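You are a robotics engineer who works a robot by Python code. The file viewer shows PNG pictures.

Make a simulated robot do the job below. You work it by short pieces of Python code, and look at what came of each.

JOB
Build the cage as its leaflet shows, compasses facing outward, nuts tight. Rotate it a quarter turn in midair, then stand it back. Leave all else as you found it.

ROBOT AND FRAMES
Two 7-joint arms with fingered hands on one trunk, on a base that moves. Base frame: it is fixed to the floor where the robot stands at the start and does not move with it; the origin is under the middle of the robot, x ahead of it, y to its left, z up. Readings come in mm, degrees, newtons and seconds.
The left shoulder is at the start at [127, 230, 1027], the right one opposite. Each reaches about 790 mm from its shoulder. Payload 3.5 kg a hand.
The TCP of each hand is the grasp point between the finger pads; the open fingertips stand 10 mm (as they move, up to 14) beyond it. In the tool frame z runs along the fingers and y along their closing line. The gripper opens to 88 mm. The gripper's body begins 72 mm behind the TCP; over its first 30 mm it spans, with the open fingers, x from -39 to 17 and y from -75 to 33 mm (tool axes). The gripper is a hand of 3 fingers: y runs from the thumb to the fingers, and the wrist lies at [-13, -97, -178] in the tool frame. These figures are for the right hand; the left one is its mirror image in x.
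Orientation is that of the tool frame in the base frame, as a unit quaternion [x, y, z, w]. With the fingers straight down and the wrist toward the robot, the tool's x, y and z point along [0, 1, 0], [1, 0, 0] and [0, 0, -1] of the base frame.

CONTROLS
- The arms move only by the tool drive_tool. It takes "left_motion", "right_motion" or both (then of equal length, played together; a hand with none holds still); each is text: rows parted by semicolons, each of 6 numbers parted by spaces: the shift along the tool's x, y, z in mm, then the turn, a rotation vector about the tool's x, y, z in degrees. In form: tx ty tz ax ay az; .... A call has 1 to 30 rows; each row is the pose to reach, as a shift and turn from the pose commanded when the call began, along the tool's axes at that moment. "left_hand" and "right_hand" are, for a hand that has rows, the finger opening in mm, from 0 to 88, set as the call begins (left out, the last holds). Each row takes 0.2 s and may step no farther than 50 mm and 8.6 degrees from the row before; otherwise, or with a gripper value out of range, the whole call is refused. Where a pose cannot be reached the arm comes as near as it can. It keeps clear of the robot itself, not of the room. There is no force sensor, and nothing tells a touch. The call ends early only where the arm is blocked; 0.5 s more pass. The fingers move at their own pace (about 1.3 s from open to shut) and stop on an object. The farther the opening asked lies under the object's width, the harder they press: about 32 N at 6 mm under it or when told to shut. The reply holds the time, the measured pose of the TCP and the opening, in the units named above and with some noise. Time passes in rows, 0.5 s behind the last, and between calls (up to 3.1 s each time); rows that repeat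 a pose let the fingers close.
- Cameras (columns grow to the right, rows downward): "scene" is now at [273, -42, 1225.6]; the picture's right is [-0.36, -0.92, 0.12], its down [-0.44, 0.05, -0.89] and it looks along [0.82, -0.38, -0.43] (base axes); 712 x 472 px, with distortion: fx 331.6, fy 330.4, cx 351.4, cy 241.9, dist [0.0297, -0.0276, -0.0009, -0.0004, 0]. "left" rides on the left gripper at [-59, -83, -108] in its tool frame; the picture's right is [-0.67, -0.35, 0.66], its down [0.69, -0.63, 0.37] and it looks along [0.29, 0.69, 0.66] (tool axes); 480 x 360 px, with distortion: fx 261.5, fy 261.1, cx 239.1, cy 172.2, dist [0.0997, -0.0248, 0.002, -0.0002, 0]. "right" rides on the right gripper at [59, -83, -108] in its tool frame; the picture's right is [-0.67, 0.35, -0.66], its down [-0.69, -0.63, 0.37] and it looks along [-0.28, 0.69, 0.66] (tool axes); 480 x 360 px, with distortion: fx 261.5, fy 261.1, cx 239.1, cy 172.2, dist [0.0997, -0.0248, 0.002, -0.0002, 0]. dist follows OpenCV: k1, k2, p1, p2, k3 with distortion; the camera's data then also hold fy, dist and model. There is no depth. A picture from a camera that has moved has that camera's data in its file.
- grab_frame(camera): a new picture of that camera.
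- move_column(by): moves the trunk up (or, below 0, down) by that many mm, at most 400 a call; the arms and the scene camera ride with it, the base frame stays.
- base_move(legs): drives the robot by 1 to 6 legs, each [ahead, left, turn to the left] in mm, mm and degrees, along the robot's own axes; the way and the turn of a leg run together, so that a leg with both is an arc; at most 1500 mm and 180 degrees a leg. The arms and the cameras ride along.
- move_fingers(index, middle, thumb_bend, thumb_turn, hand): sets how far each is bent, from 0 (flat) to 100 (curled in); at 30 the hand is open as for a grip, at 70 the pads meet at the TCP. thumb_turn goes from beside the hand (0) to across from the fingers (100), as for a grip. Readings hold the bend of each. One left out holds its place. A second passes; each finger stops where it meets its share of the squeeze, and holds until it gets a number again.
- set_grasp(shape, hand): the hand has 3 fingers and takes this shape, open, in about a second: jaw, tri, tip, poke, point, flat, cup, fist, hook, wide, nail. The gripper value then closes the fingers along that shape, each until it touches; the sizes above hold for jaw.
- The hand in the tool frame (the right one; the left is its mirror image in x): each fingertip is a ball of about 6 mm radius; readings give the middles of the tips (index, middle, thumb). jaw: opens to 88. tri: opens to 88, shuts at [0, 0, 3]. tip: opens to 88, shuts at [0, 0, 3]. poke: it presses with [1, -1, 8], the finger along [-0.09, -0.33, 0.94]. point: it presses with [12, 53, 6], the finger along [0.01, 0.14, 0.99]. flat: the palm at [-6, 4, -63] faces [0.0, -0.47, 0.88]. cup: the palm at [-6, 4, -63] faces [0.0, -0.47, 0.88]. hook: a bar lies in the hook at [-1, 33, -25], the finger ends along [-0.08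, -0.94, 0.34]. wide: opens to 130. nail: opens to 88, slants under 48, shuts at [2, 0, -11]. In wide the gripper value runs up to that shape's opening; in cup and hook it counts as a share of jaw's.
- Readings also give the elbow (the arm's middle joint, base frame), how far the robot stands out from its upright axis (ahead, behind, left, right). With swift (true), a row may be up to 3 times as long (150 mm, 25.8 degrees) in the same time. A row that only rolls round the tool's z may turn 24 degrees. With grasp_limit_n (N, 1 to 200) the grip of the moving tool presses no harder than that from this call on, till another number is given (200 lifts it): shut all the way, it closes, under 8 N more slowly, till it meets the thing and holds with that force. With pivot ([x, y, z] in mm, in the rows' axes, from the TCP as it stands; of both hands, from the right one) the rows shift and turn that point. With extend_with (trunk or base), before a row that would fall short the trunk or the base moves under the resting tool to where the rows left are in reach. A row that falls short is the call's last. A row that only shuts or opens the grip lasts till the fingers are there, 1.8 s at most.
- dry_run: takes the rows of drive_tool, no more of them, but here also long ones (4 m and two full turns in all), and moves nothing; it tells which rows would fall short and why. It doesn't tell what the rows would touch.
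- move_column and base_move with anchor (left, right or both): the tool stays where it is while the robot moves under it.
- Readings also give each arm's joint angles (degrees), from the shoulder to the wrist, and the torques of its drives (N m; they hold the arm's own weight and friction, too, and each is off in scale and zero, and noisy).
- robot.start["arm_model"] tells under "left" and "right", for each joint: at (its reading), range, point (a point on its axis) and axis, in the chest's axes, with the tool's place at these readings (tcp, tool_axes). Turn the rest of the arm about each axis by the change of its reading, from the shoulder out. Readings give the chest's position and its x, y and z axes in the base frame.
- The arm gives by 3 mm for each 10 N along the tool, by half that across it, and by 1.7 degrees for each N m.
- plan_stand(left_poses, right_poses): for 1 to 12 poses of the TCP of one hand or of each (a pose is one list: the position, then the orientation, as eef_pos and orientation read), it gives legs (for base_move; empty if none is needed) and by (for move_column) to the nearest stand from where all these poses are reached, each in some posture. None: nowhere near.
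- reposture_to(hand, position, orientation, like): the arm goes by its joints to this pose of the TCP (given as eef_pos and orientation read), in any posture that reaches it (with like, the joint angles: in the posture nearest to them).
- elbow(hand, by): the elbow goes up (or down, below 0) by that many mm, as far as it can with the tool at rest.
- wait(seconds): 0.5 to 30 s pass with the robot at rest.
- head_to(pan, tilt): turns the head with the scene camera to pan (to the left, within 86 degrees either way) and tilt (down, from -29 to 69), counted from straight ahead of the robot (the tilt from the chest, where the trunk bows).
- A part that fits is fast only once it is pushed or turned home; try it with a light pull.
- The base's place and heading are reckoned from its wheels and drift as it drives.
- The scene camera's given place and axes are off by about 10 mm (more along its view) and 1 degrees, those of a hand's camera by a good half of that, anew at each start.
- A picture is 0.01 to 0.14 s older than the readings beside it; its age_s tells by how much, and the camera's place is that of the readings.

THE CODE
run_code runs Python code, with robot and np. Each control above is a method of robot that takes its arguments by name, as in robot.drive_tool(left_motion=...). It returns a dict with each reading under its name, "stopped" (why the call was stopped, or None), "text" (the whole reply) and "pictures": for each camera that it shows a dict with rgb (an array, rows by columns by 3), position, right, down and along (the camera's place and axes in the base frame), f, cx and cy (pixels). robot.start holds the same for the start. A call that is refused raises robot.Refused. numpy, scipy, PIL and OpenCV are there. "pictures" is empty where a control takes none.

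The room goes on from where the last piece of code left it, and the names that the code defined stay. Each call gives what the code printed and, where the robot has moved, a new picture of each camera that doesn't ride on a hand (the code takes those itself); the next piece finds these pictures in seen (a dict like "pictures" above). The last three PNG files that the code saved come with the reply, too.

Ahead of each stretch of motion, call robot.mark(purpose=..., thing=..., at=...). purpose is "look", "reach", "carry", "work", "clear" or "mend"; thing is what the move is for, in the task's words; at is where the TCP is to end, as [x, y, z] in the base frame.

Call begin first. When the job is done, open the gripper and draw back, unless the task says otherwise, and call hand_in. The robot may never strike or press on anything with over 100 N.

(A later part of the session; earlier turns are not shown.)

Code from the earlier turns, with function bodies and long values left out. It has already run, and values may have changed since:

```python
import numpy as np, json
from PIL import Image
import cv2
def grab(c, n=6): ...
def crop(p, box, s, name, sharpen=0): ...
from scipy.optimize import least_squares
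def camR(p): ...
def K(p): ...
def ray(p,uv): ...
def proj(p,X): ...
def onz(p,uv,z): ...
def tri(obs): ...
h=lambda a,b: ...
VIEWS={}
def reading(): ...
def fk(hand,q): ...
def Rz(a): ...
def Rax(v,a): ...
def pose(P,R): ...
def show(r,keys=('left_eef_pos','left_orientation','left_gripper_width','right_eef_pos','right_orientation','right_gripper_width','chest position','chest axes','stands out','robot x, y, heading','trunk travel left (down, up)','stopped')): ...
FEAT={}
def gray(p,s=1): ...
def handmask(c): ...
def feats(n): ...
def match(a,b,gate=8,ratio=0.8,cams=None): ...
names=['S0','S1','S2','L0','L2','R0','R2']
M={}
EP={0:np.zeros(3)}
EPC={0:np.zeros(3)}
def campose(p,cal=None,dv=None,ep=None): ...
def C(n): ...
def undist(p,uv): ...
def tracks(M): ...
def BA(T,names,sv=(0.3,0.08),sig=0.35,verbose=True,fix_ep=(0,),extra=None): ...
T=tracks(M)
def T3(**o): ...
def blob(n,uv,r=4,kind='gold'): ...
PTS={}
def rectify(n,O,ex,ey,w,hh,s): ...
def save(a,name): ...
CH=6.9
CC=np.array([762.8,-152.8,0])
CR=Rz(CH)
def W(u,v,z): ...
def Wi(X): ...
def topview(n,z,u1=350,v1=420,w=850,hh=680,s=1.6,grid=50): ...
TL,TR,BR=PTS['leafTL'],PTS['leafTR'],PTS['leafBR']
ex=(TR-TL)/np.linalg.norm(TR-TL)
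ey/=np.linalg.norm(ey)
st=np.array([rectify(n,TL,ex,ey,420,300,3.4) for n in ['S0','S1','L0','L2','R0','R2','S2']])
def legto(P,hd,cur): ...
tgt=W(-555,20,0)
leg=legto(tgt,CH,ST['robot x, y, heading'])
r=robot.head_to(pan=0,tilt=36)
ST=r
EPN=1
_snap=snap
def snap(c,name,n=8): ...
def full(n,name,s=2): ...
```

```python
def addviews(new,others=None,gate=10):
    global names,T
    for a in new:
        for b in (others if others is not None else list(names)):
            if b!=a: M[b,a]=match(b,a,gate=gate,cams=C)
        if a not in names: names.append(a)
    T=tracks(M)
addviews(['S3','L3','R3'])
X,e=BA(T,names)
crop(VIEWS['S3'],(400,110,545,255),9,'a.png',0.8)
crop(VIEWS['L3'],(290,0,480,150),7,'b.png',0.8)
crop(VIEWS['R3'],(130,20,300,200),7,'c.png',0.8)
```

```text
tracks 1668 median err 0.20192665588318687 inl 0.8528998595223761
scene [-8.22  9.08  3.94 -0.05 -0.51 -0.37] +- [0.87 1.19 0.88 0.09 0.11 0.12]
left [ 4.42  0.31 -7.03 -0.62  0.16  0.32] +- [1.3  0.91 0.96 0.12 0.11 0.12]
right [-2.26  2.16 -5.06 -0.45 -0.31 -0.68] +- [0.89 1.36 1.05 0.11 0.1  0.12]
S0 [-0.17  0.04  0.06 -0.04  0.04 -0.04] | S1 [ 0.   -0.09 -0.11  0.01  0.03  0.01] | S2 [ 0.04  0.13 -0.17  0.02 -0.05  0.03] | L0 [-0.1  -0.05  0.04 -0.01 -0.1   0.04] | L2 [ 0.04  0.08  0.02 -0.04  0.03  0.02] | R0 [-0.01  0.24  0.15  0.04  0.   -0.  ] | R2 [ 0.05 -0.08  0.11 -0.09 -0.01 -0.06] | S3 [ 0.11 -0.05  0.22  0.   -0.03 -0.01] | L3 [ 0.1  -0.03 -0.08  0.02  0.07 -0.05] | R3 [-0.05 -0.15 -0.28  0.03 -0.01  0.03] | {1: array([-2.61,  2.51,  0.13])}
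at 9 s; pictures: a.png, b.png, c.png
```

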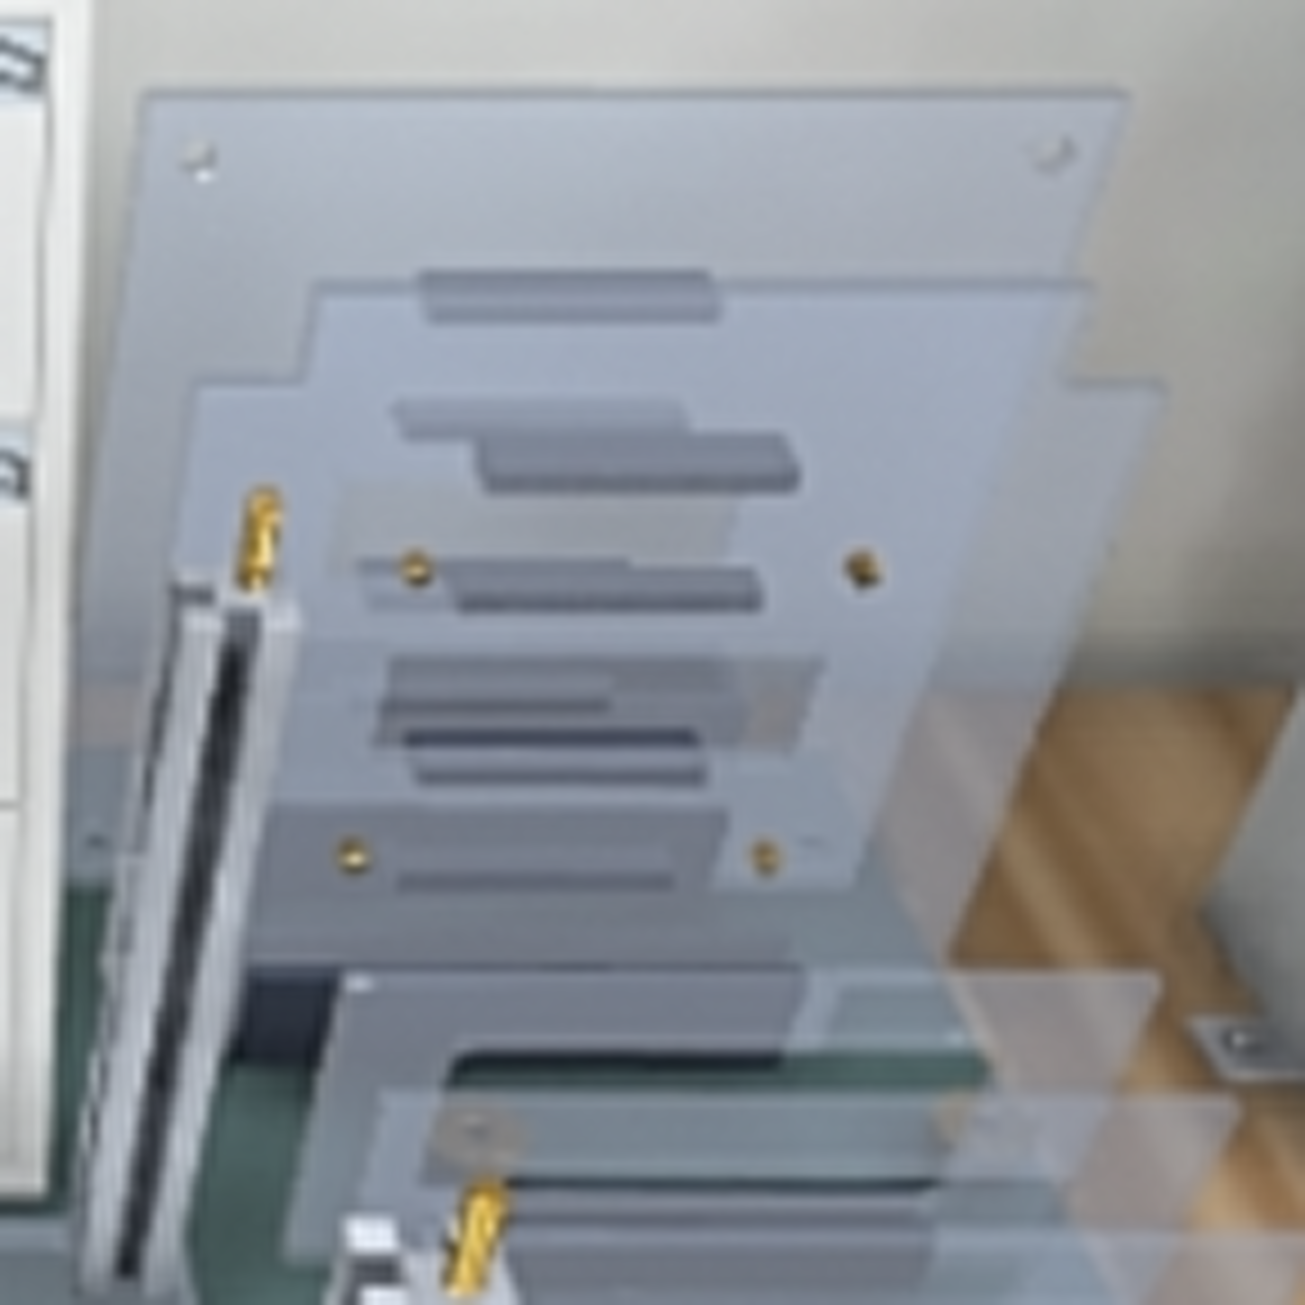

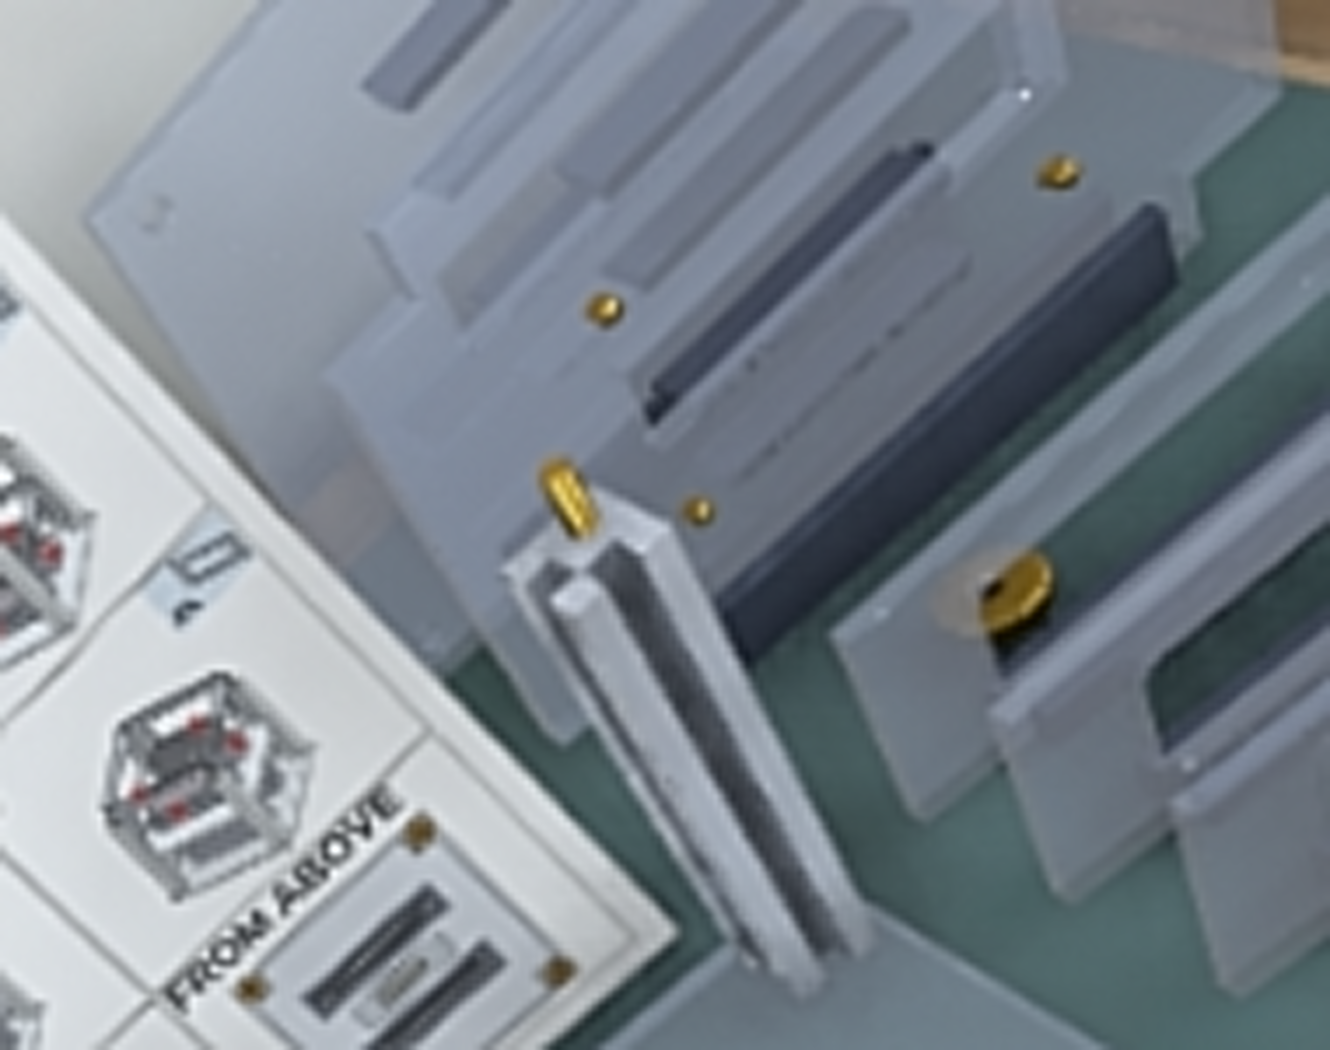

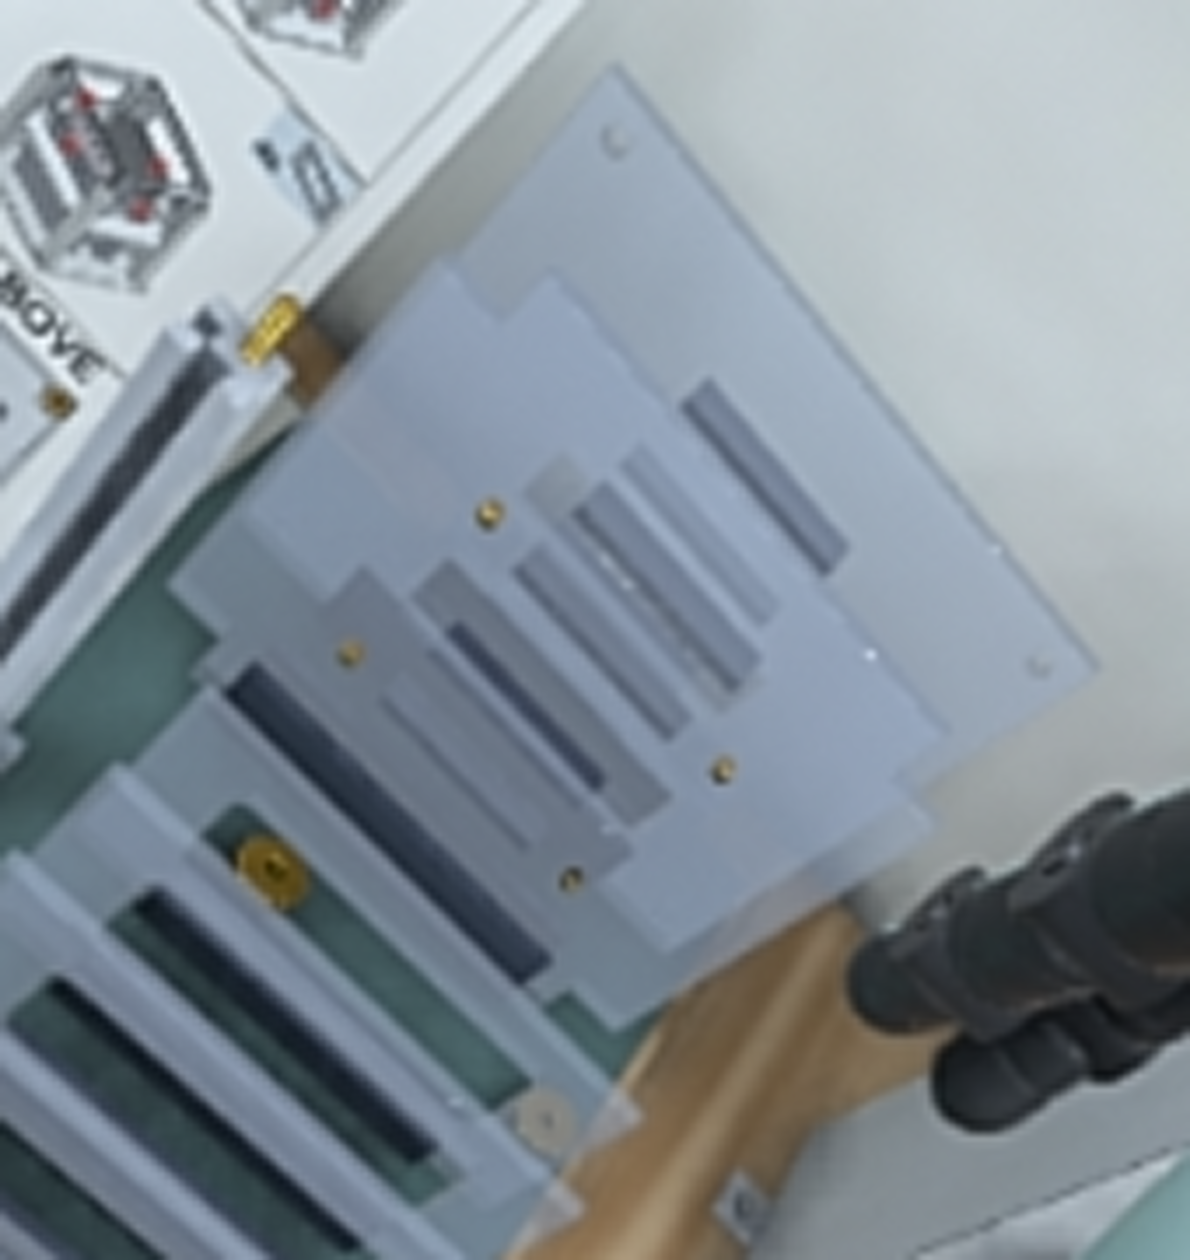

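```python
from scipy.ndimage import map_coordinates, gaussian_filter
def prof(p,uv):
    a=p['rgb']; return np.stack([map_coordinates(a[...,k],[uv[...,1],uv[...,0]],order=3,mode='nearest',prefilter=False) for k in range(3)],-1)
def boxedges(c,R,s,cam=None,skip_bottom=False):
    c=np.array(c,float); s=np.array(s,float)/2; out=[]
    for ax in range(3):
        j,k=[i for i in range(3) if i!=ax]
        for sj in(-1,1):
            for sk in(-1,1):
                m=c+R[:,j]*sj*s[j]+R[:,k]*sk*s[k]
                if cam is not None:
                    d=cam-m
                    if d@R[:,j]*sj<0 and d@R[:,k]*sk<0: continue
                if skip_bottom and k==2 and sk<0: continue
                out.append((m-R[:,ax]*s[ax],m+R[:,ax]*s[ax]))
    return out
def loop(P): return [(np.array(P[i],float),np.array(P[(i+1)%len(P)],float)) for i in range(len(P))]
def infront(p,X):
    Xc=(np.atleast_2d(X)-p['position'])@camR(p); return (Xc[:,2]>10)&(np.hypot(Xc[:,0],Xc[:,1])<1.45*Xc[:,2])
def efit(model,x0,views,radii=(4,2.5,1.5,1.5),prior=None,masks=None,verbose=True,gmin=2.0,step=2.0):
    x=np.array(x0,float); cams={n:C(n) for n in views}
    for rad in radii:
        obs=[]; x_ref=x.copy()
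        for n,p in cams.items():
            segs=model(x,p,x_ref); H,Wd=p['rgb'].shape[:2]; ii=[];tt=[];qq=[];nn=[];ww=[]
            for i,(A,B) in enumerate(segs):
                if not infront(p,[A,B]).any(): continue
                L=np.linalg.norm(B-A)*p['f']/np.linalg.norm((A+B)/2-p['position']); m=max(int(L/step),2)
                t=(np.arange(m)+.5)/m*.9+.05; X=A+t[:,None]*(B-A); uv=proj(p,X); d=proj(p,X+(B-A)*1e-3)-uv
                d/=np.linalg.norm(d,axis=1)[:,None]+1e-12; nr=np.c_[-d[:,1],d[:,0]]
                ok=infront(p,X)&(uv[:,0]>3)&(uv[:,0]<Wd-4)&(uv[:,1]>3)&(uv[:,1]<H-4)
                if masks and n in masks:
                    ok&=masks[n][np.clip(uv[:,1].astype(int),0,H-1),np.clip(uv[:,0].astype(int),0,Wd-1)]>0
                if not ok.any(): continue
                t,uv,nr,d=t[ok],uv[ok],nr[ok],d[ok]
                s=np.arange(-rad-.25,rad+.26,.125)
                P=sum(prof(p,uv[:,None]+s[None,:,None]*nr[:,None]+o*d[:,None]) for o in(-1,0,1))/3
                g=np.linalg.norm(P[:,2:]-P[:,:-2],axis=2)/.25; s=s[1:-1]
                pk=(g[:,1:-1]>=g[:,2:])&(g[:,1:-1]>=g[:,:-2]); sc=np.where(pk,np.sqrt(g[:,1:-1])*np.exp(-.5*(s[1:-1]/rad)**2*1.5),0)
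                k=sc.argmax(1); gm=g[np.arange(len(k)),k+1]; ok=(sc.max(1)>0)&(gm>gmin)
                q=uv+s[k+1][:,None]*nr
                ii+=[i]*ok.sum();tt+=list(t[ok]);qq+=list(q[ok]);nn+=list(nr[ok]);ww+=list(np.minimum(gm[ok]/10,1))
            if ii: obs.append((n,np.array(ii),np.array(tt),np.array(qq),np.array(nn),np.array(ww)))
        def res(x,split=False):
            out=[]
            for n,ii,tt,qq,nn,ww in obs:
                S=np.array(model(x,cams[n],x_ref)); X=S[ii,0]+tt[:,None]*(S[ii,1]-S[ii,0])
                out.append(((proj(cams[n],X)-qq)*nn).sum(1)*ww)
            if split: return out
            if prior is not None: out.append((x-np.array(x0))/np.array(prior,float)*0.5)
            return np.concatenate(out)
        s=least_squares(res,x,loss='soft_l1' if rad>2 else 'cauchy',f_scale=0.4); x=s.x
    if verbose:
        sd=np.sqrt(np.diag(np.linalg.pinv(s.jac.T@s.jac)))*0.5
        print('fit',x,'+-',sd,{o[0]:(len(e),round(float(np.median(np.abs(e))),2)) for o,e in zip(obs,res(x,True))})
    return x
def overlay(n,segs,name=None,s=None,margin=12,box=None,size=1000,col=(255,0,0),pts=None):
    p=C(n); H,Wd=p['rgb'].shape[:2]; L=[]
    for A,B in segs:
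        X=np.array(A)+np.linspace(0,1,12)[:,None]*(np.array(B)-np.array(A)); ok=infront(p,X)
        if ok.sum()>1: L.append(proj(p,X[ok]))
    if box is None:
        al=np.concatenate(L+([proj(p,pts)] if pts is not None else [])); box=(max(int(al[:,0].min())-margin,0),max(int(al[:,1].min())-margin,0),min(int(al[:,0].max())+margin,Wd),min(int(al[:,1].max())+margin,H))
    x0,y0,x1,y1=box; s=s or min(size/(x1-x0),size/(y1-y0))
    c=cv2.resize(p['rgb'][y0:y1,x0:x1].astype(np.float32),None,fx=s,fy=s,interpolation=cv2.INTER_CUBIC)
    c=c+0.6*(c-cv2.GaussianBlur(c,(0,0),s*.8)); c=np.clip(c,0,255).astype(np.uint8).copy()
    for uv in L: cv2.polylines(c,[np.round((((uv-[x0,y0])+.5)*s-.5)*16).astype(np.int32)],False,col,1,cv2.LINE_AA,4)
    if pts is not None:
        for uv in proj(p,pts): cv2.drawMarker(c,tuple(int(round(v)) for v in((uv-[x0,y0])+.5)*s-.5),(0,255,0),cv2.MARKER_CROSS,9,1)
    cv2.putText(c,f'{n} {box} x{s:.2f}',(3,12),0,0.4,(255,255,0),1)
    if name: save(c,name)
    return c
def tile(ims,name,cols=2):
    hh=max(i.shape[0] for i in ims); w=max(i.shape[1] for i in ims); rows=(len(ims)+cols-1)//cols
    o=np.zeros((rows*hh,cols*w,3),np.uint8)
    for k,i in enumerate(ims): o[k//cols*hh:k//cols*hh+i.shape[0],k%cols*w:k%cols*w+i.shape[1]]=i
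    save(o,name)
c6=lambda x,y:(220+(x+.5)/6-.5,110+(y+.5)/6-.5)
for nm,o in {'B nl':dict(S1=c6(550,1100),S3=h(322,776),S2=h(454,448)),'B nr':dict(S1=c6(708,1143),S3=h(354,792),S2=h(494,452),L2=h(692,543)),'B fr':dict(S1=c6(935,705),S3=h(482,625),S2=h(520,333),L2=h(649,387)),'B nr bot':dict(S1=c6(717,1263),S3=h(374,809),S2=h(502,472)),
  'A nl':dict(S1=c6(90,1083),S3=h(196,765),S2=h(335,462)),'A nr':dict(S1=c6(255,1077),S3=h(238,767),S2=h(378,459)),'A fr':dict(S1=c6(378,657),S3=h(322,599),S2=h(368,344)),
  'C nr':dict(S1=c6(460,292),S2=h(351,220),S3=h(393,441)),'C fr':dict(S1=c6(513,142),S2=h(348,157))}.items():
    X_,e_=T3(**o); print(nm,Wi(X_),e_)
```

```text
B nl [-209.07  299.1   903.82] [1.5 1.3 0.4]
B nr [-216.    277.78  900.31] [ 7.7  3.9  5.8 13.6]
B fr [-81.83 222.27 903.08] [1.6 1.9 0.6 1.7]
B nr bot [-219.51  268.94  869.71] [0.5 0.2 0.3]
A nl [-203.02  390.51  907.43] [0.9 2.4 2.2]
A nr [-204.98  358.39  907.09] [1.5 1.1 0.9]
A fr [-59.78 361.23 907.24] [0.6 0.2 0.5]
C nr [149.6  371.68 910.33] [0.2 0.9 1. ]
C fr [289.34 371.86 907.55] [0.2 0.1]
at 9 s; pictures: none, as the robot has not moved
```

```python
def cr_edges(u,v,yaw,z0,L,Wd,H,Li,Wi_,cam):
    R=CR@Rz(yaw); c=W(u,v,z0+H/2)
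    top=W(u,v,z0+H)
    return boxedges(c,R,(L,Wd,H),cam)+loop([top+R@np.array([a*Li/2,b*Wi_/2,0]) for a,b in((1,1),(1,-1),(-1,-1),(-1,1))])
def m_AB(x,p,xr):
    return cr_edges(*x[0:3],*x[6:],p['position'])+cr_edges(*x[3:6],*x[6:],p['position'])
def m_AB(x,p,xr):
    out=[]
    for k in(0,3):
        full_=cr_edges(*x[k:k+3],*x[6:],None); vis=cr_edges(*xr[k:k+3],*xr[6:],p['position']); ref=cr_edges(*xr[k:k+3],*xr[6:],None)
        out+=[f for f,r_ in zip(full_,ref) if any(np.allclose(r_[0],v[0]) and np.allclose(r_[1],v[1]) for v in vis)]
    return out
x0=[-132,375,1,-146,260,-19,869,146,32,38,134,20]
xAB=efit(m_AB,x0,['S0','S1','S2','S3','L2'],radii=(3,2,1.5,1.2),masks={'L2':handmask('left')})
tile([overlay(n,m_AB(xAB,C(n),xAB),size=700) for n in['S1','S3','L2','S2']],'a.png')
```

```text
fit [-128.94  377.64    0.95 -145.9   260.82  -19.23  867.42  145.99   33.79   38.09  134.23   22.19] +- [0.13 0.07 0.05 0.13 0.05 0.04 0.17 0.16 0.06 0.14 0.2  0.07] {'S0': (329, 0.08), 'S1': (684, 0.08), 'S2': (432, 0.08), 'S3': (497, 0.08), 'L2': (373, 0.08)}
at 9 s; pictures: a.png
```

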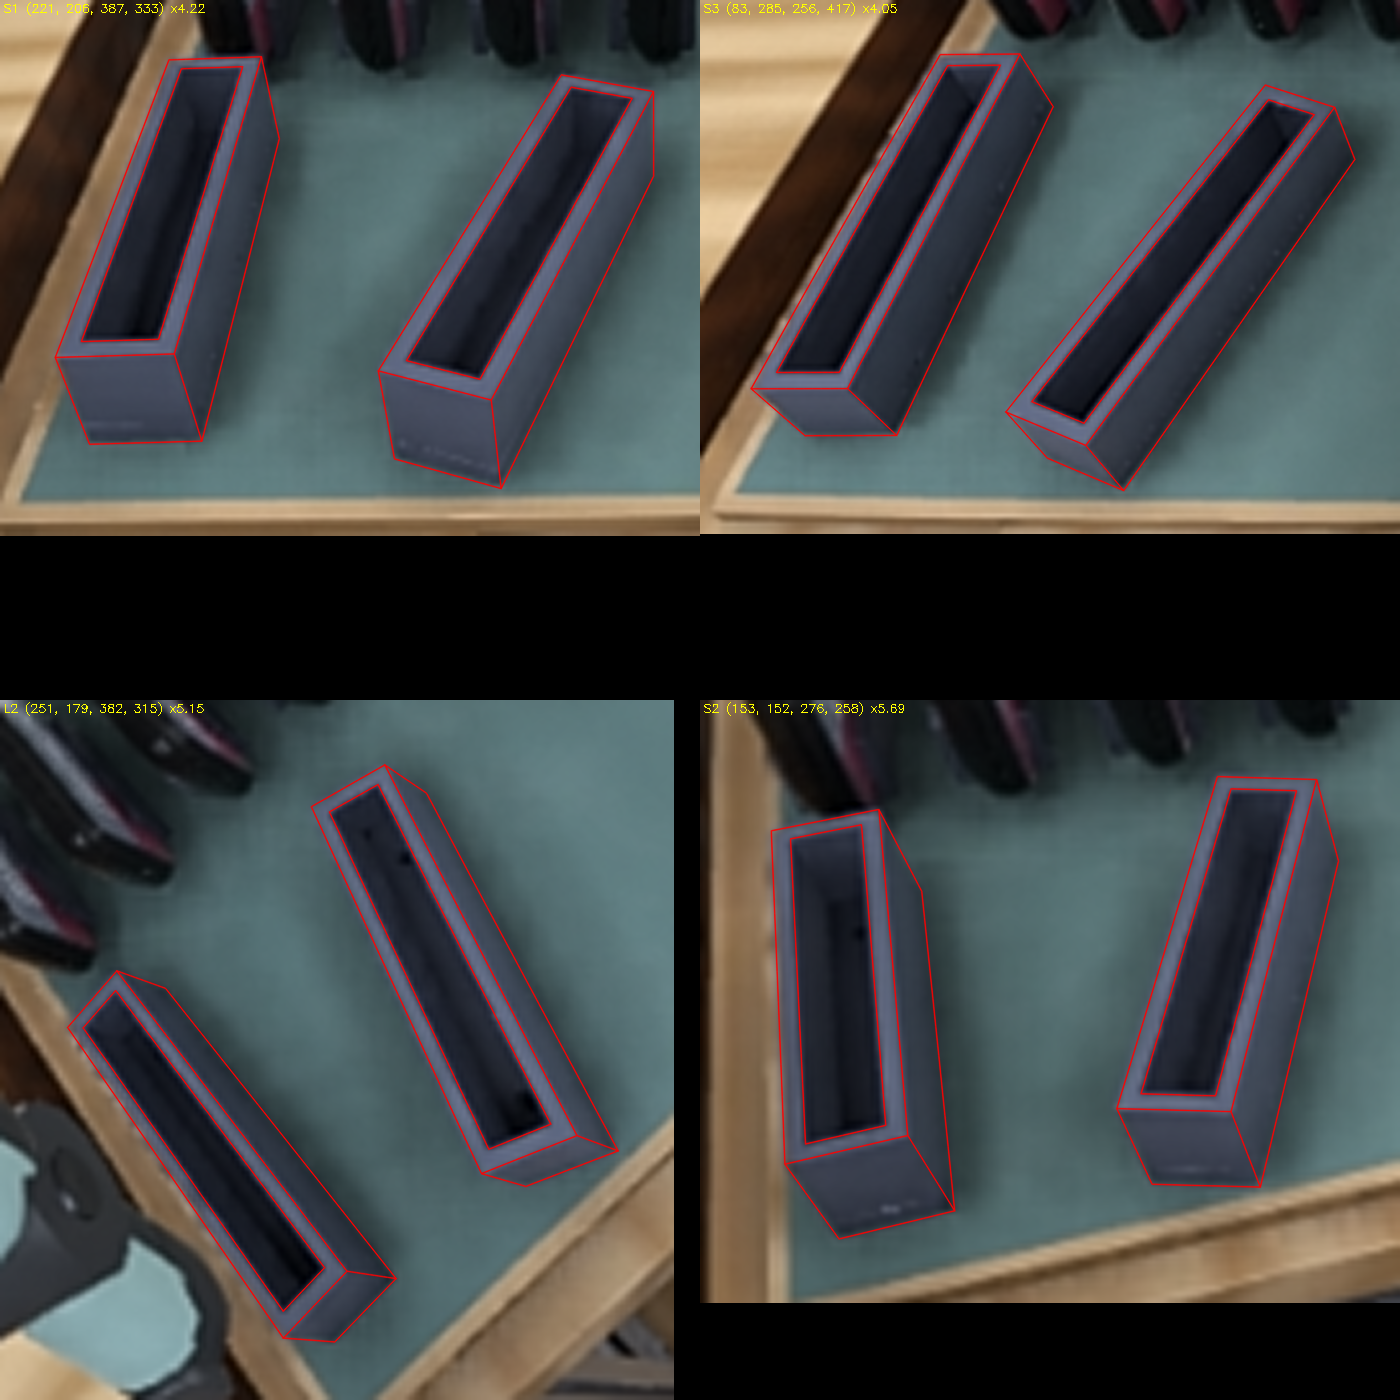

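```python
crop(VIEWS['R3'],(15,105,95,205),10,'a.png',0.8)
crop(VIEWS['L3'],(330,250,420,315),12,'b.png',0.8)
def rect_top(n,u,v,z,r=25,s=8):
    a=np.clip(rectify(n,W(u+r,v+r,z),-CR[:,1],-CR[:,0],2*r,2*r,s),0,255).astype(np.uint8).copy()
    for i in range(-r//5*5,r+1,5):
        for j in range(-r//5*5,r+1,5): cv2.circle(a,(int((r-i)*s),int((r-j)*s)),2 if i==0 and j==0 else 1,(255,0,0),-1)
    cv2.putText(a,f'{n} {u} {v} {z}',(3,12),0,0.4,(255,255,0),1); return a
tile([rect_top(n,u,v,z) for z in(1056,1060,1064) for n,u,v in(('R3',-95,-95),('L3',-95,95),('L3',95,-95))],'c.png',3)
```

```text
at 9 s; pictures: a.png, b.png, c.png
```

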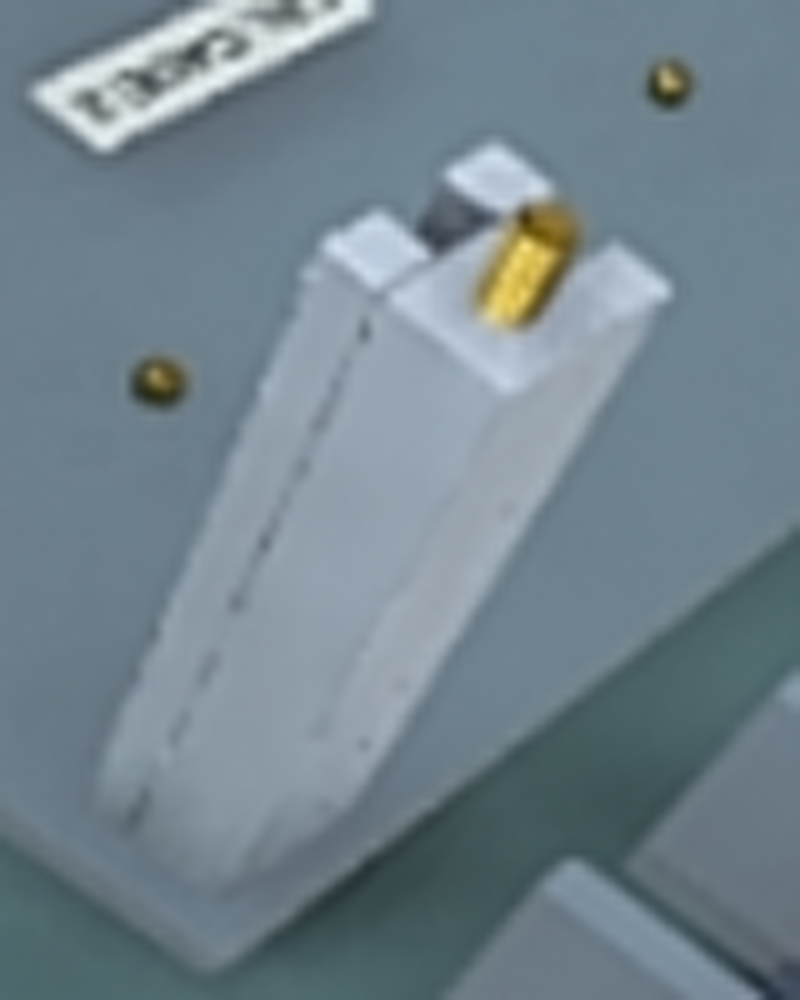

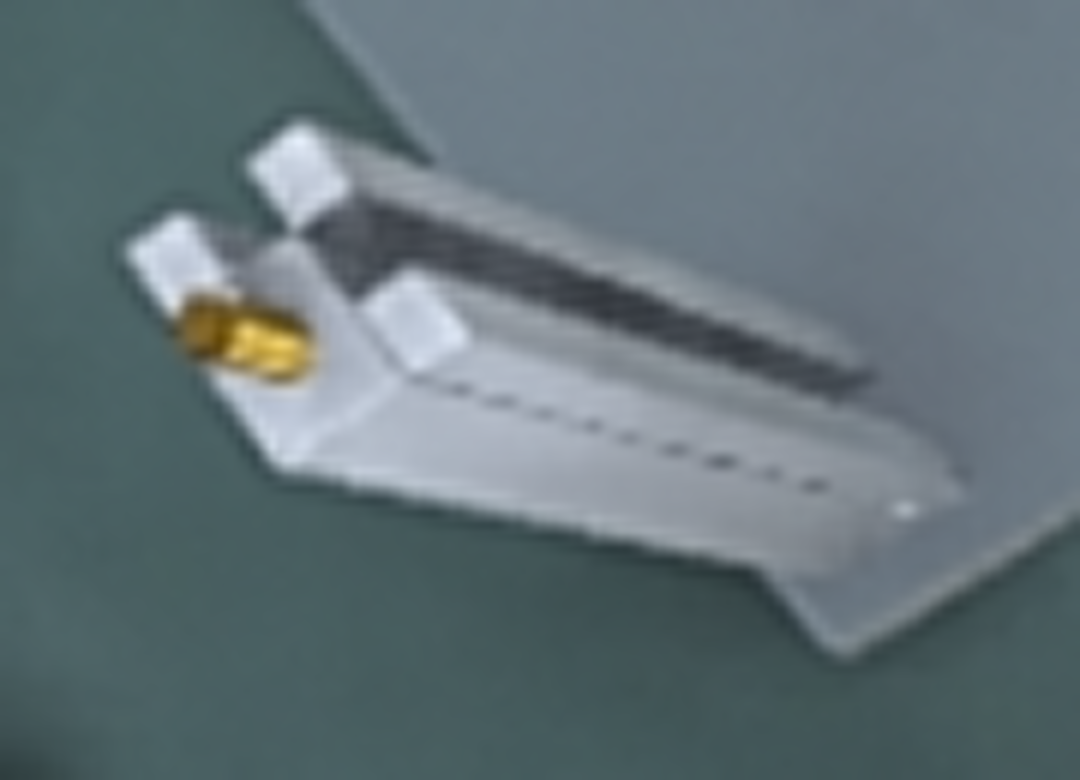

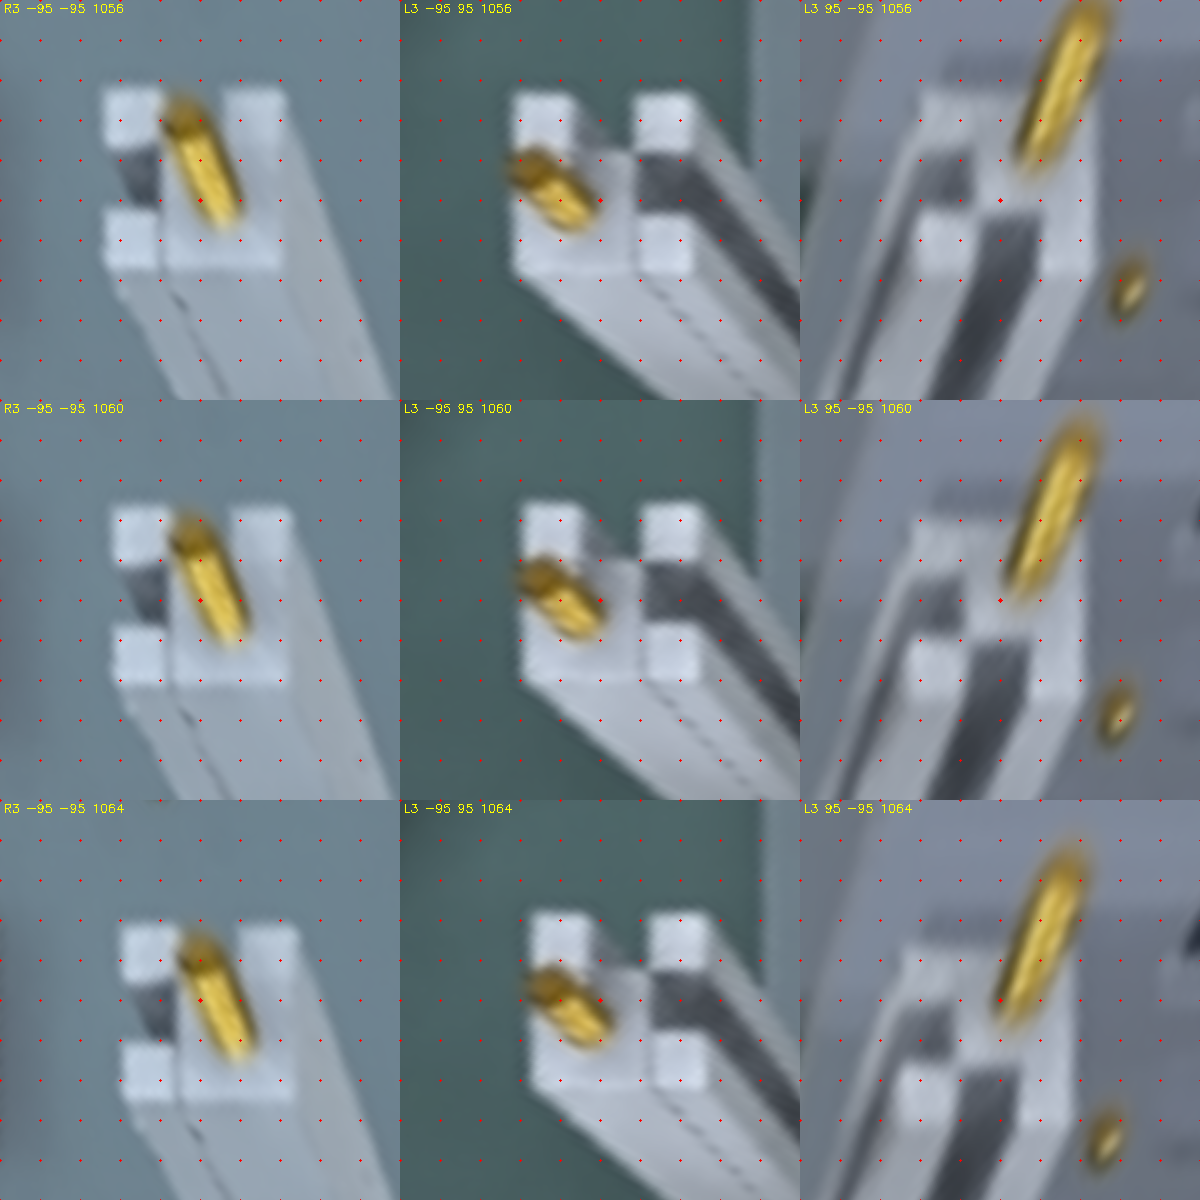

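```python
def vis_box(c,R,s,cr,Rr,sr,cam):
    f=boxedges(c,R,s); ref=boxedges(cr,Rr,sr); out=[]
    k=0; cr=np.array(cr,float); sr=np.array(sr,float)/2
    for ax in range(3):
        j,kk=[i for i in range(3) if i!=ax]
        for sj in(-1,1):
            for sk in(-1,1):
                d=cam-(ref[k][0]+ref[k][1])/2
                if not(d@Rr[:,j]*sj<0 and d@Rr[:,kk]*sk<0): out.append(f[k])
                k+=1
    return out
def m_cage(x,p,xr,plate=True):
    def parts(x):
        u,v,yaw,zb,zp,hp,pc,ph,sw,zt=x; R=CR@Rz(yaw); O=W(u,v,0)
        bx=[(O+[0,0,(zb+zp)/2],R,(2*hp,2*hp,zp-zb))] if plate else []; ex=[]
        for a in(-1,1):
            for b in(-1,1):
                bx.append((O+R@[a*pc,b*pc,(zp+zt)/2],R,(2*ph,2*ph,zt-zp)))
                for s_ in(-1,1):
                    ex.append((O+R@[a*(pc-ph),b*pc+s_*sw,zp],O+R@[a*(pc-ph),b*pc+s_*sw,zt],-a*R[:,0]))
                    ex.append((O+R@[a*pc+s_*sw,b*(pc-ph),zp],O+R@[a*pc+s_*sw,b*(pc-ph),zt],-b*R[:,1]))
        return bx,ex
    (bx,ex),(br,er)=parts(x),parts(xr); out=[]
    for b,r_ in zip(bx,br): out+=vis_box(*b,*r_,p['position'])
    for e_,r_ in zip(ex,er):
        d=p['position']-r_[0]; d[2]=0
        if d@r_[2]/np.linalg.norm(d)>0.3: out.append(e_[:2])
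    return out
HM={c:handmask(c) for c in('left','right')}
def hm(vs): return {n:HM[VIEWS[n]['cam']] for n in vs if VIEWS[n]['cam']!='scene'}
xC=efit(m_cage,[0,0,0,867.4,877,110,94,11,3.7,1058],names,radii=(2,1.5,1.2),masks=hm(names))
tile([overlay(n,m_cage(xC,C(n),xC),size=700) for n in['S1','S3','L3','R3']],'a.png')
crop(VIEWS['S3'],(135,215,285,305),9,'b.png',0.8)
crop(VIEWS['S3'],(420,205,625,400),6.5,'c.png',0.8)
```

```text
fit [   0.31   -0.73    0.    868.64  877.13  111.37   94.08   10.91    3.65 1059.58] +- [0.03 0.01 0.01 0.09 0.06 0.04 0.01 0.01 0.02 0.07] {'S0': (1487, 0.17), 'S1': (1477, 0.1), 'S2': (1091, 0.17), 'L0': (714, 0.07), 'L2': (959, 0.08), 'R0': (764, 0.2), 'R2': (839, 0.17), 'S3': (1252, 0.18), 'L3': (1064, 0.2), 'R3': (758, 0.13)}
at 9 s; pictures: a.png, b.png, c.png
```

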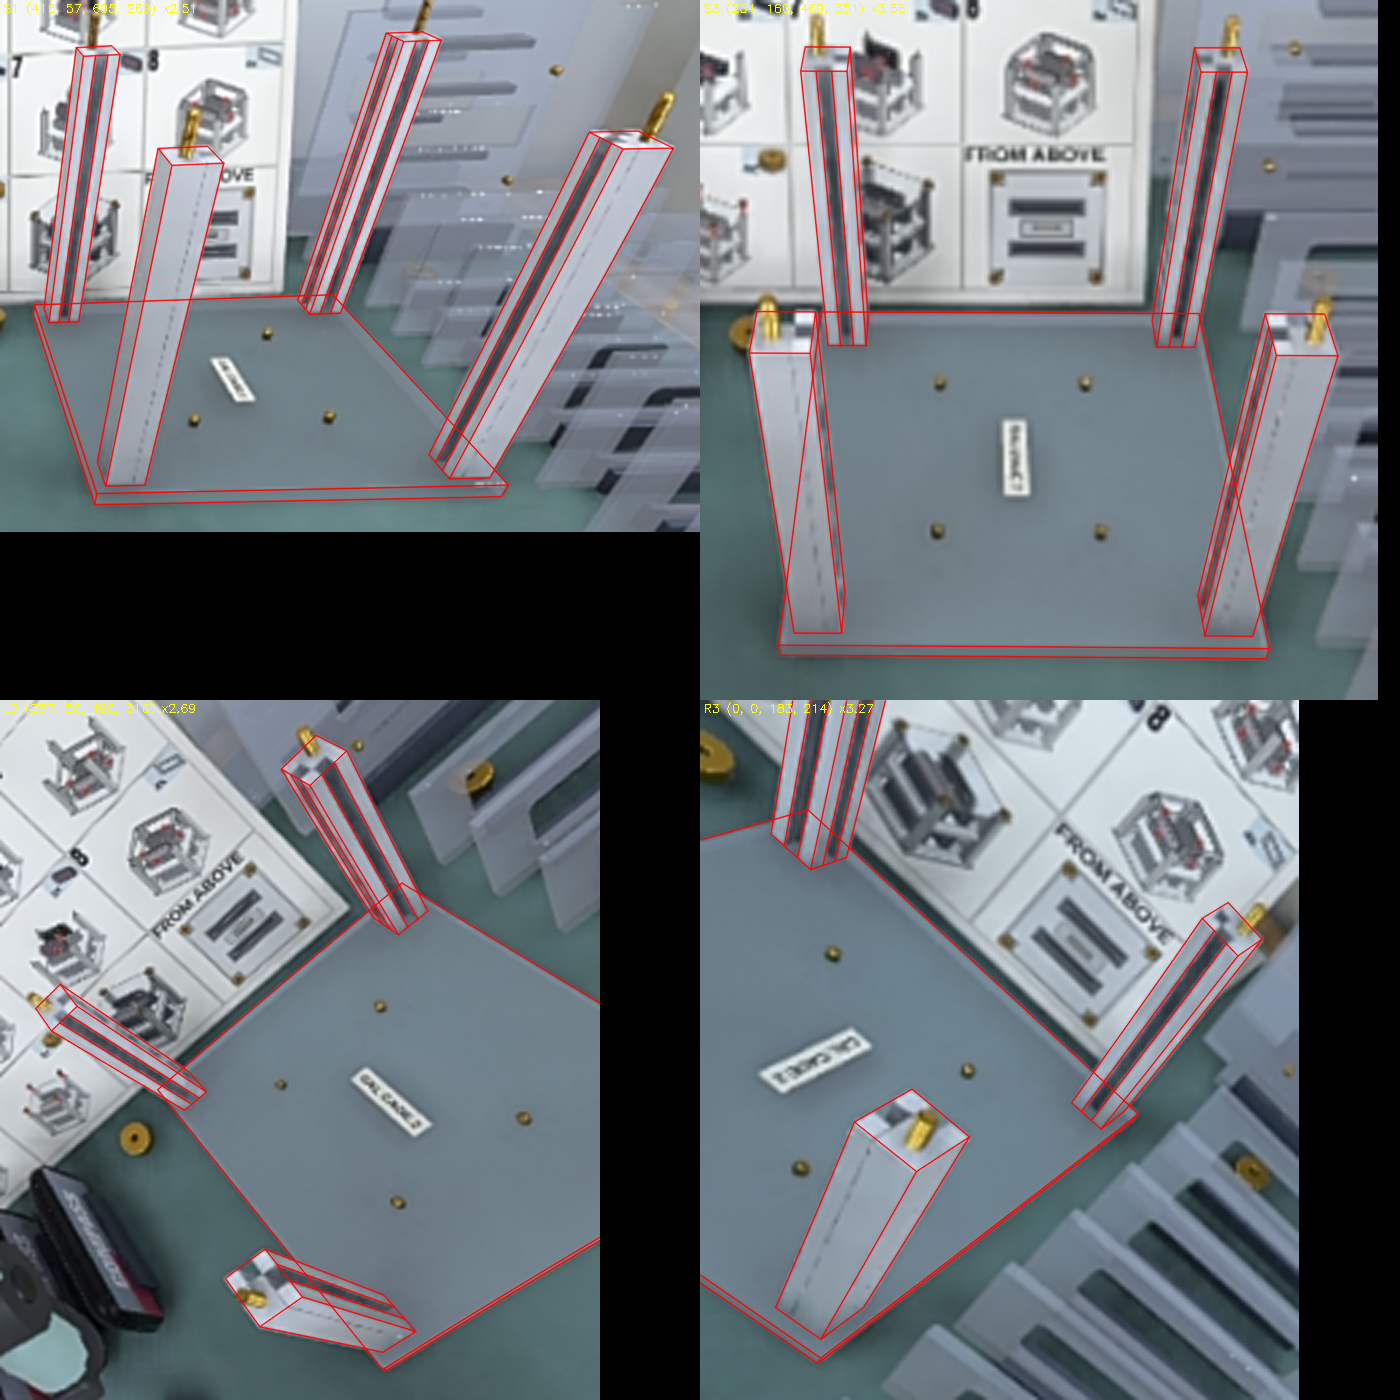

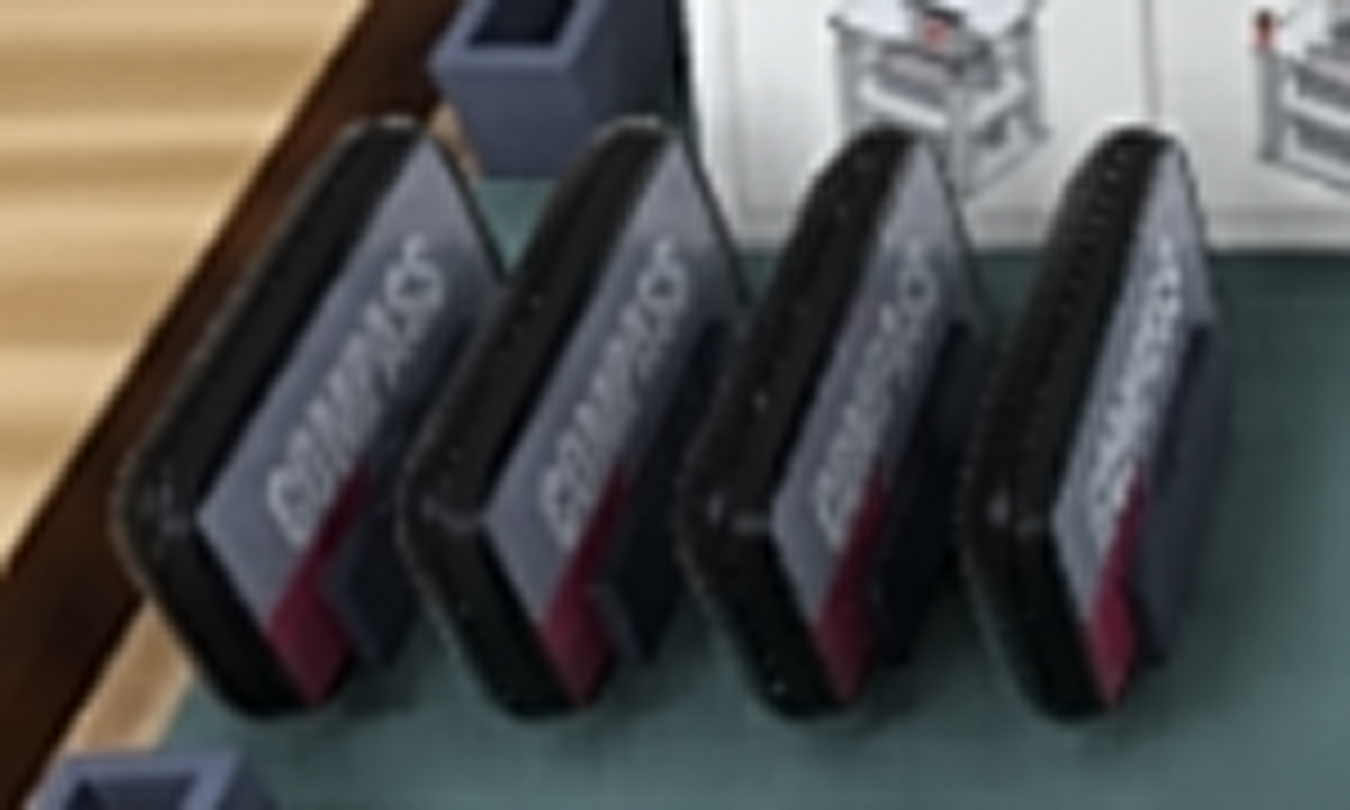

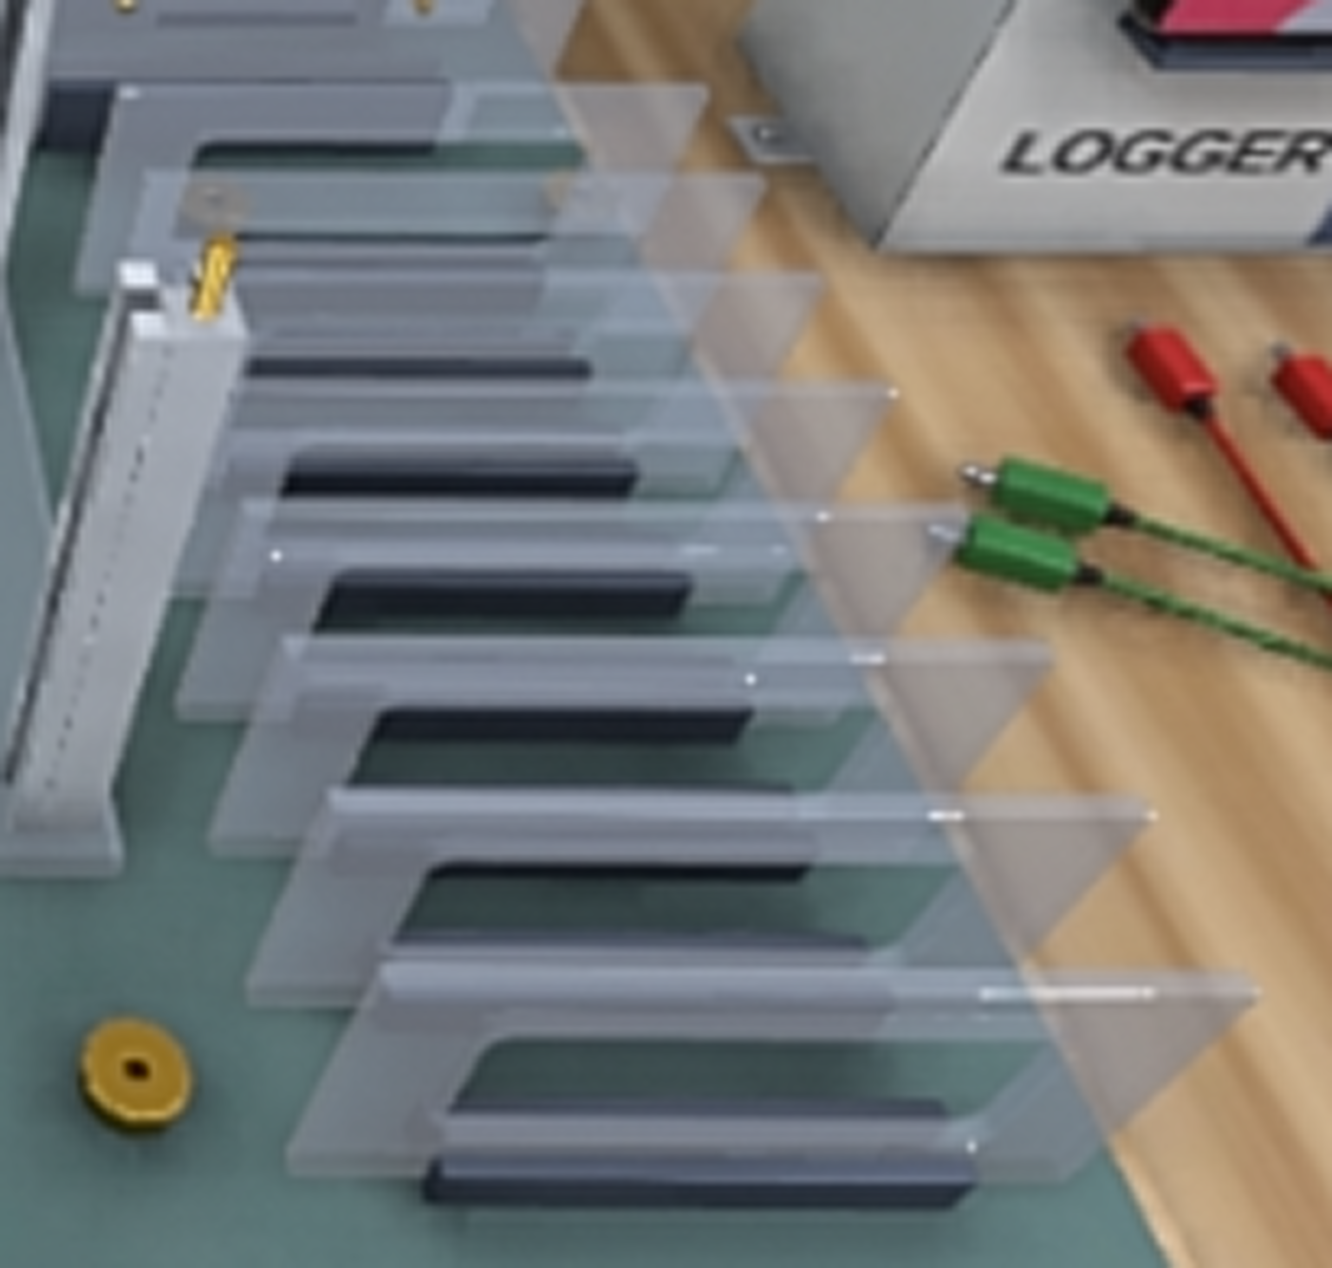

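```python
def cc(box0,s): return lambda x,y:(box0[0]+(x+.5)/s-.5,box0[1]+(y+.5)/s-.5)
cw=cc((420,205),6.5); f25=cc((0,0),2.5); cp=cc((135,215),9)
for nm,o in {'w1 TL':dict(S3=cw(383,970),R3=f25(20,607)),'w1 TR':dict(S3=cw(1257,990),R3=f25(330,806)),'w1 BL':dict(S3=cw(288,1172),R3=f25(0,643),R2=h(354,415)),
 'w2 TL':dict(S3=cw(332,795),R3=f25(106,538)),'w2 TR':dict(S3=cw(1154,810),R3=f25(377,729)),'w8 TL':dict(S3=cw(120,88),R3=f25(400,296)),'w8 TR':dict(S3=cw(707,90),R3=f25(552,448)),
 'w7 TL':dict(S3=cw(147,172),R3=f25(368,325)),
 'c1 label TN':dict(S3=cp(1055,520),S1=c6(975,470),L3=f25(765,683)),
 }.items():
    X_,e_=T3(**o); print(nm,Wi(X_),e_)
for nm,o in {'dTL':dict(S3=h(892,346),L3=f25(941,110),R3=f25(500,233)),'dTR':dict(S3=h(991,346),R3=f25(583,325),S1=h(1276,170),R2=h(579,230)),'dBL':dict(S3=h(878,410),L3=f25(975,183),R3=f25(450,283)),'dBR':dict(S3=h(970,411),L3=f25(1104,61),R3=f25(529,364))}.items():
    PTS[nm],e_=T3(**{n:blob(n,uv,3) for n,uv in o.items()}); print(nm,Wi(PTS[nm]),e_)
def front(n,u,v1=-80,z1=1110,w=270,hh=260,s=2.6):
    a=np.clip(rectify(n,W(u,v1,z1),-CR[:,1],[0,0,-1],w,hh,s),0,255).astype(np.uint8).copy()
    for v in range(int(np.ceil((v1-w)/20)*20),int(v1)+1,20):
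        cv2.putText(a,str(v),(int((v1-v)*s)-12,10),0,0.3,(255,0,0),1)
        for z in range(int(np.ceil((z1-hh)/20)*20),int(z1)+1,20): cv2.circle(a,(int((v1-v)*s),int((z1-z)*s)),1,(255,0,0),-1)
    for z in range(int(np.ceil((z1-hh)/20)*20),int(z1)+1,20): cv2.putText(a,str(z),(0,int((z1-z)*s)+3),0,0.3,(255,0,0),1)
    cv2.putText(a,f'{n} u={u}',(40,25),0,0.5,(255,255,0),1); return a
tile([front(n,189) for n in('S3','R3','S1','L3')],'a.png')
```

```text
w1 TL [-185.18 -137.62  955.78] [0.4 0.5]
w1 TR [-184.85 -316.9   951.31] [0.8 0.7]
w1 BL [-187.41 -138.48  870.92] [1.6 0.7 1. ]
w2 TL [-143.56 -137.91  955.61] [0.4 0.4]
w2 TR [-144.18 -314.91  955.08] [0.9 0.8]
w8 TL [ 113.44 -138.87  950.61] [0.2 0.2]
w8 TR [ 105.5  -312.44  957.11] [0.5 0.4]
w7 TL [  70.49 -139.3   952.  ] [0.4 0.4]
c1 label TN [-11.87 205.88 926.  ] [3.6 2.4 4.7]
dTL [ 182.3  -156.14 1013.66] [0.1 0.  0.1]
dTR [ 182.18 -256.24 1013.57] [0.1 0.1 0.3 0. ]
dBL [ 182.57 -156.23  933.29] [0.1 0.1 0. ]
dBR [ 182.84 -256.57  932.74] [0.1 0.2 0. ]
at 9 s; pictures: a.png
```

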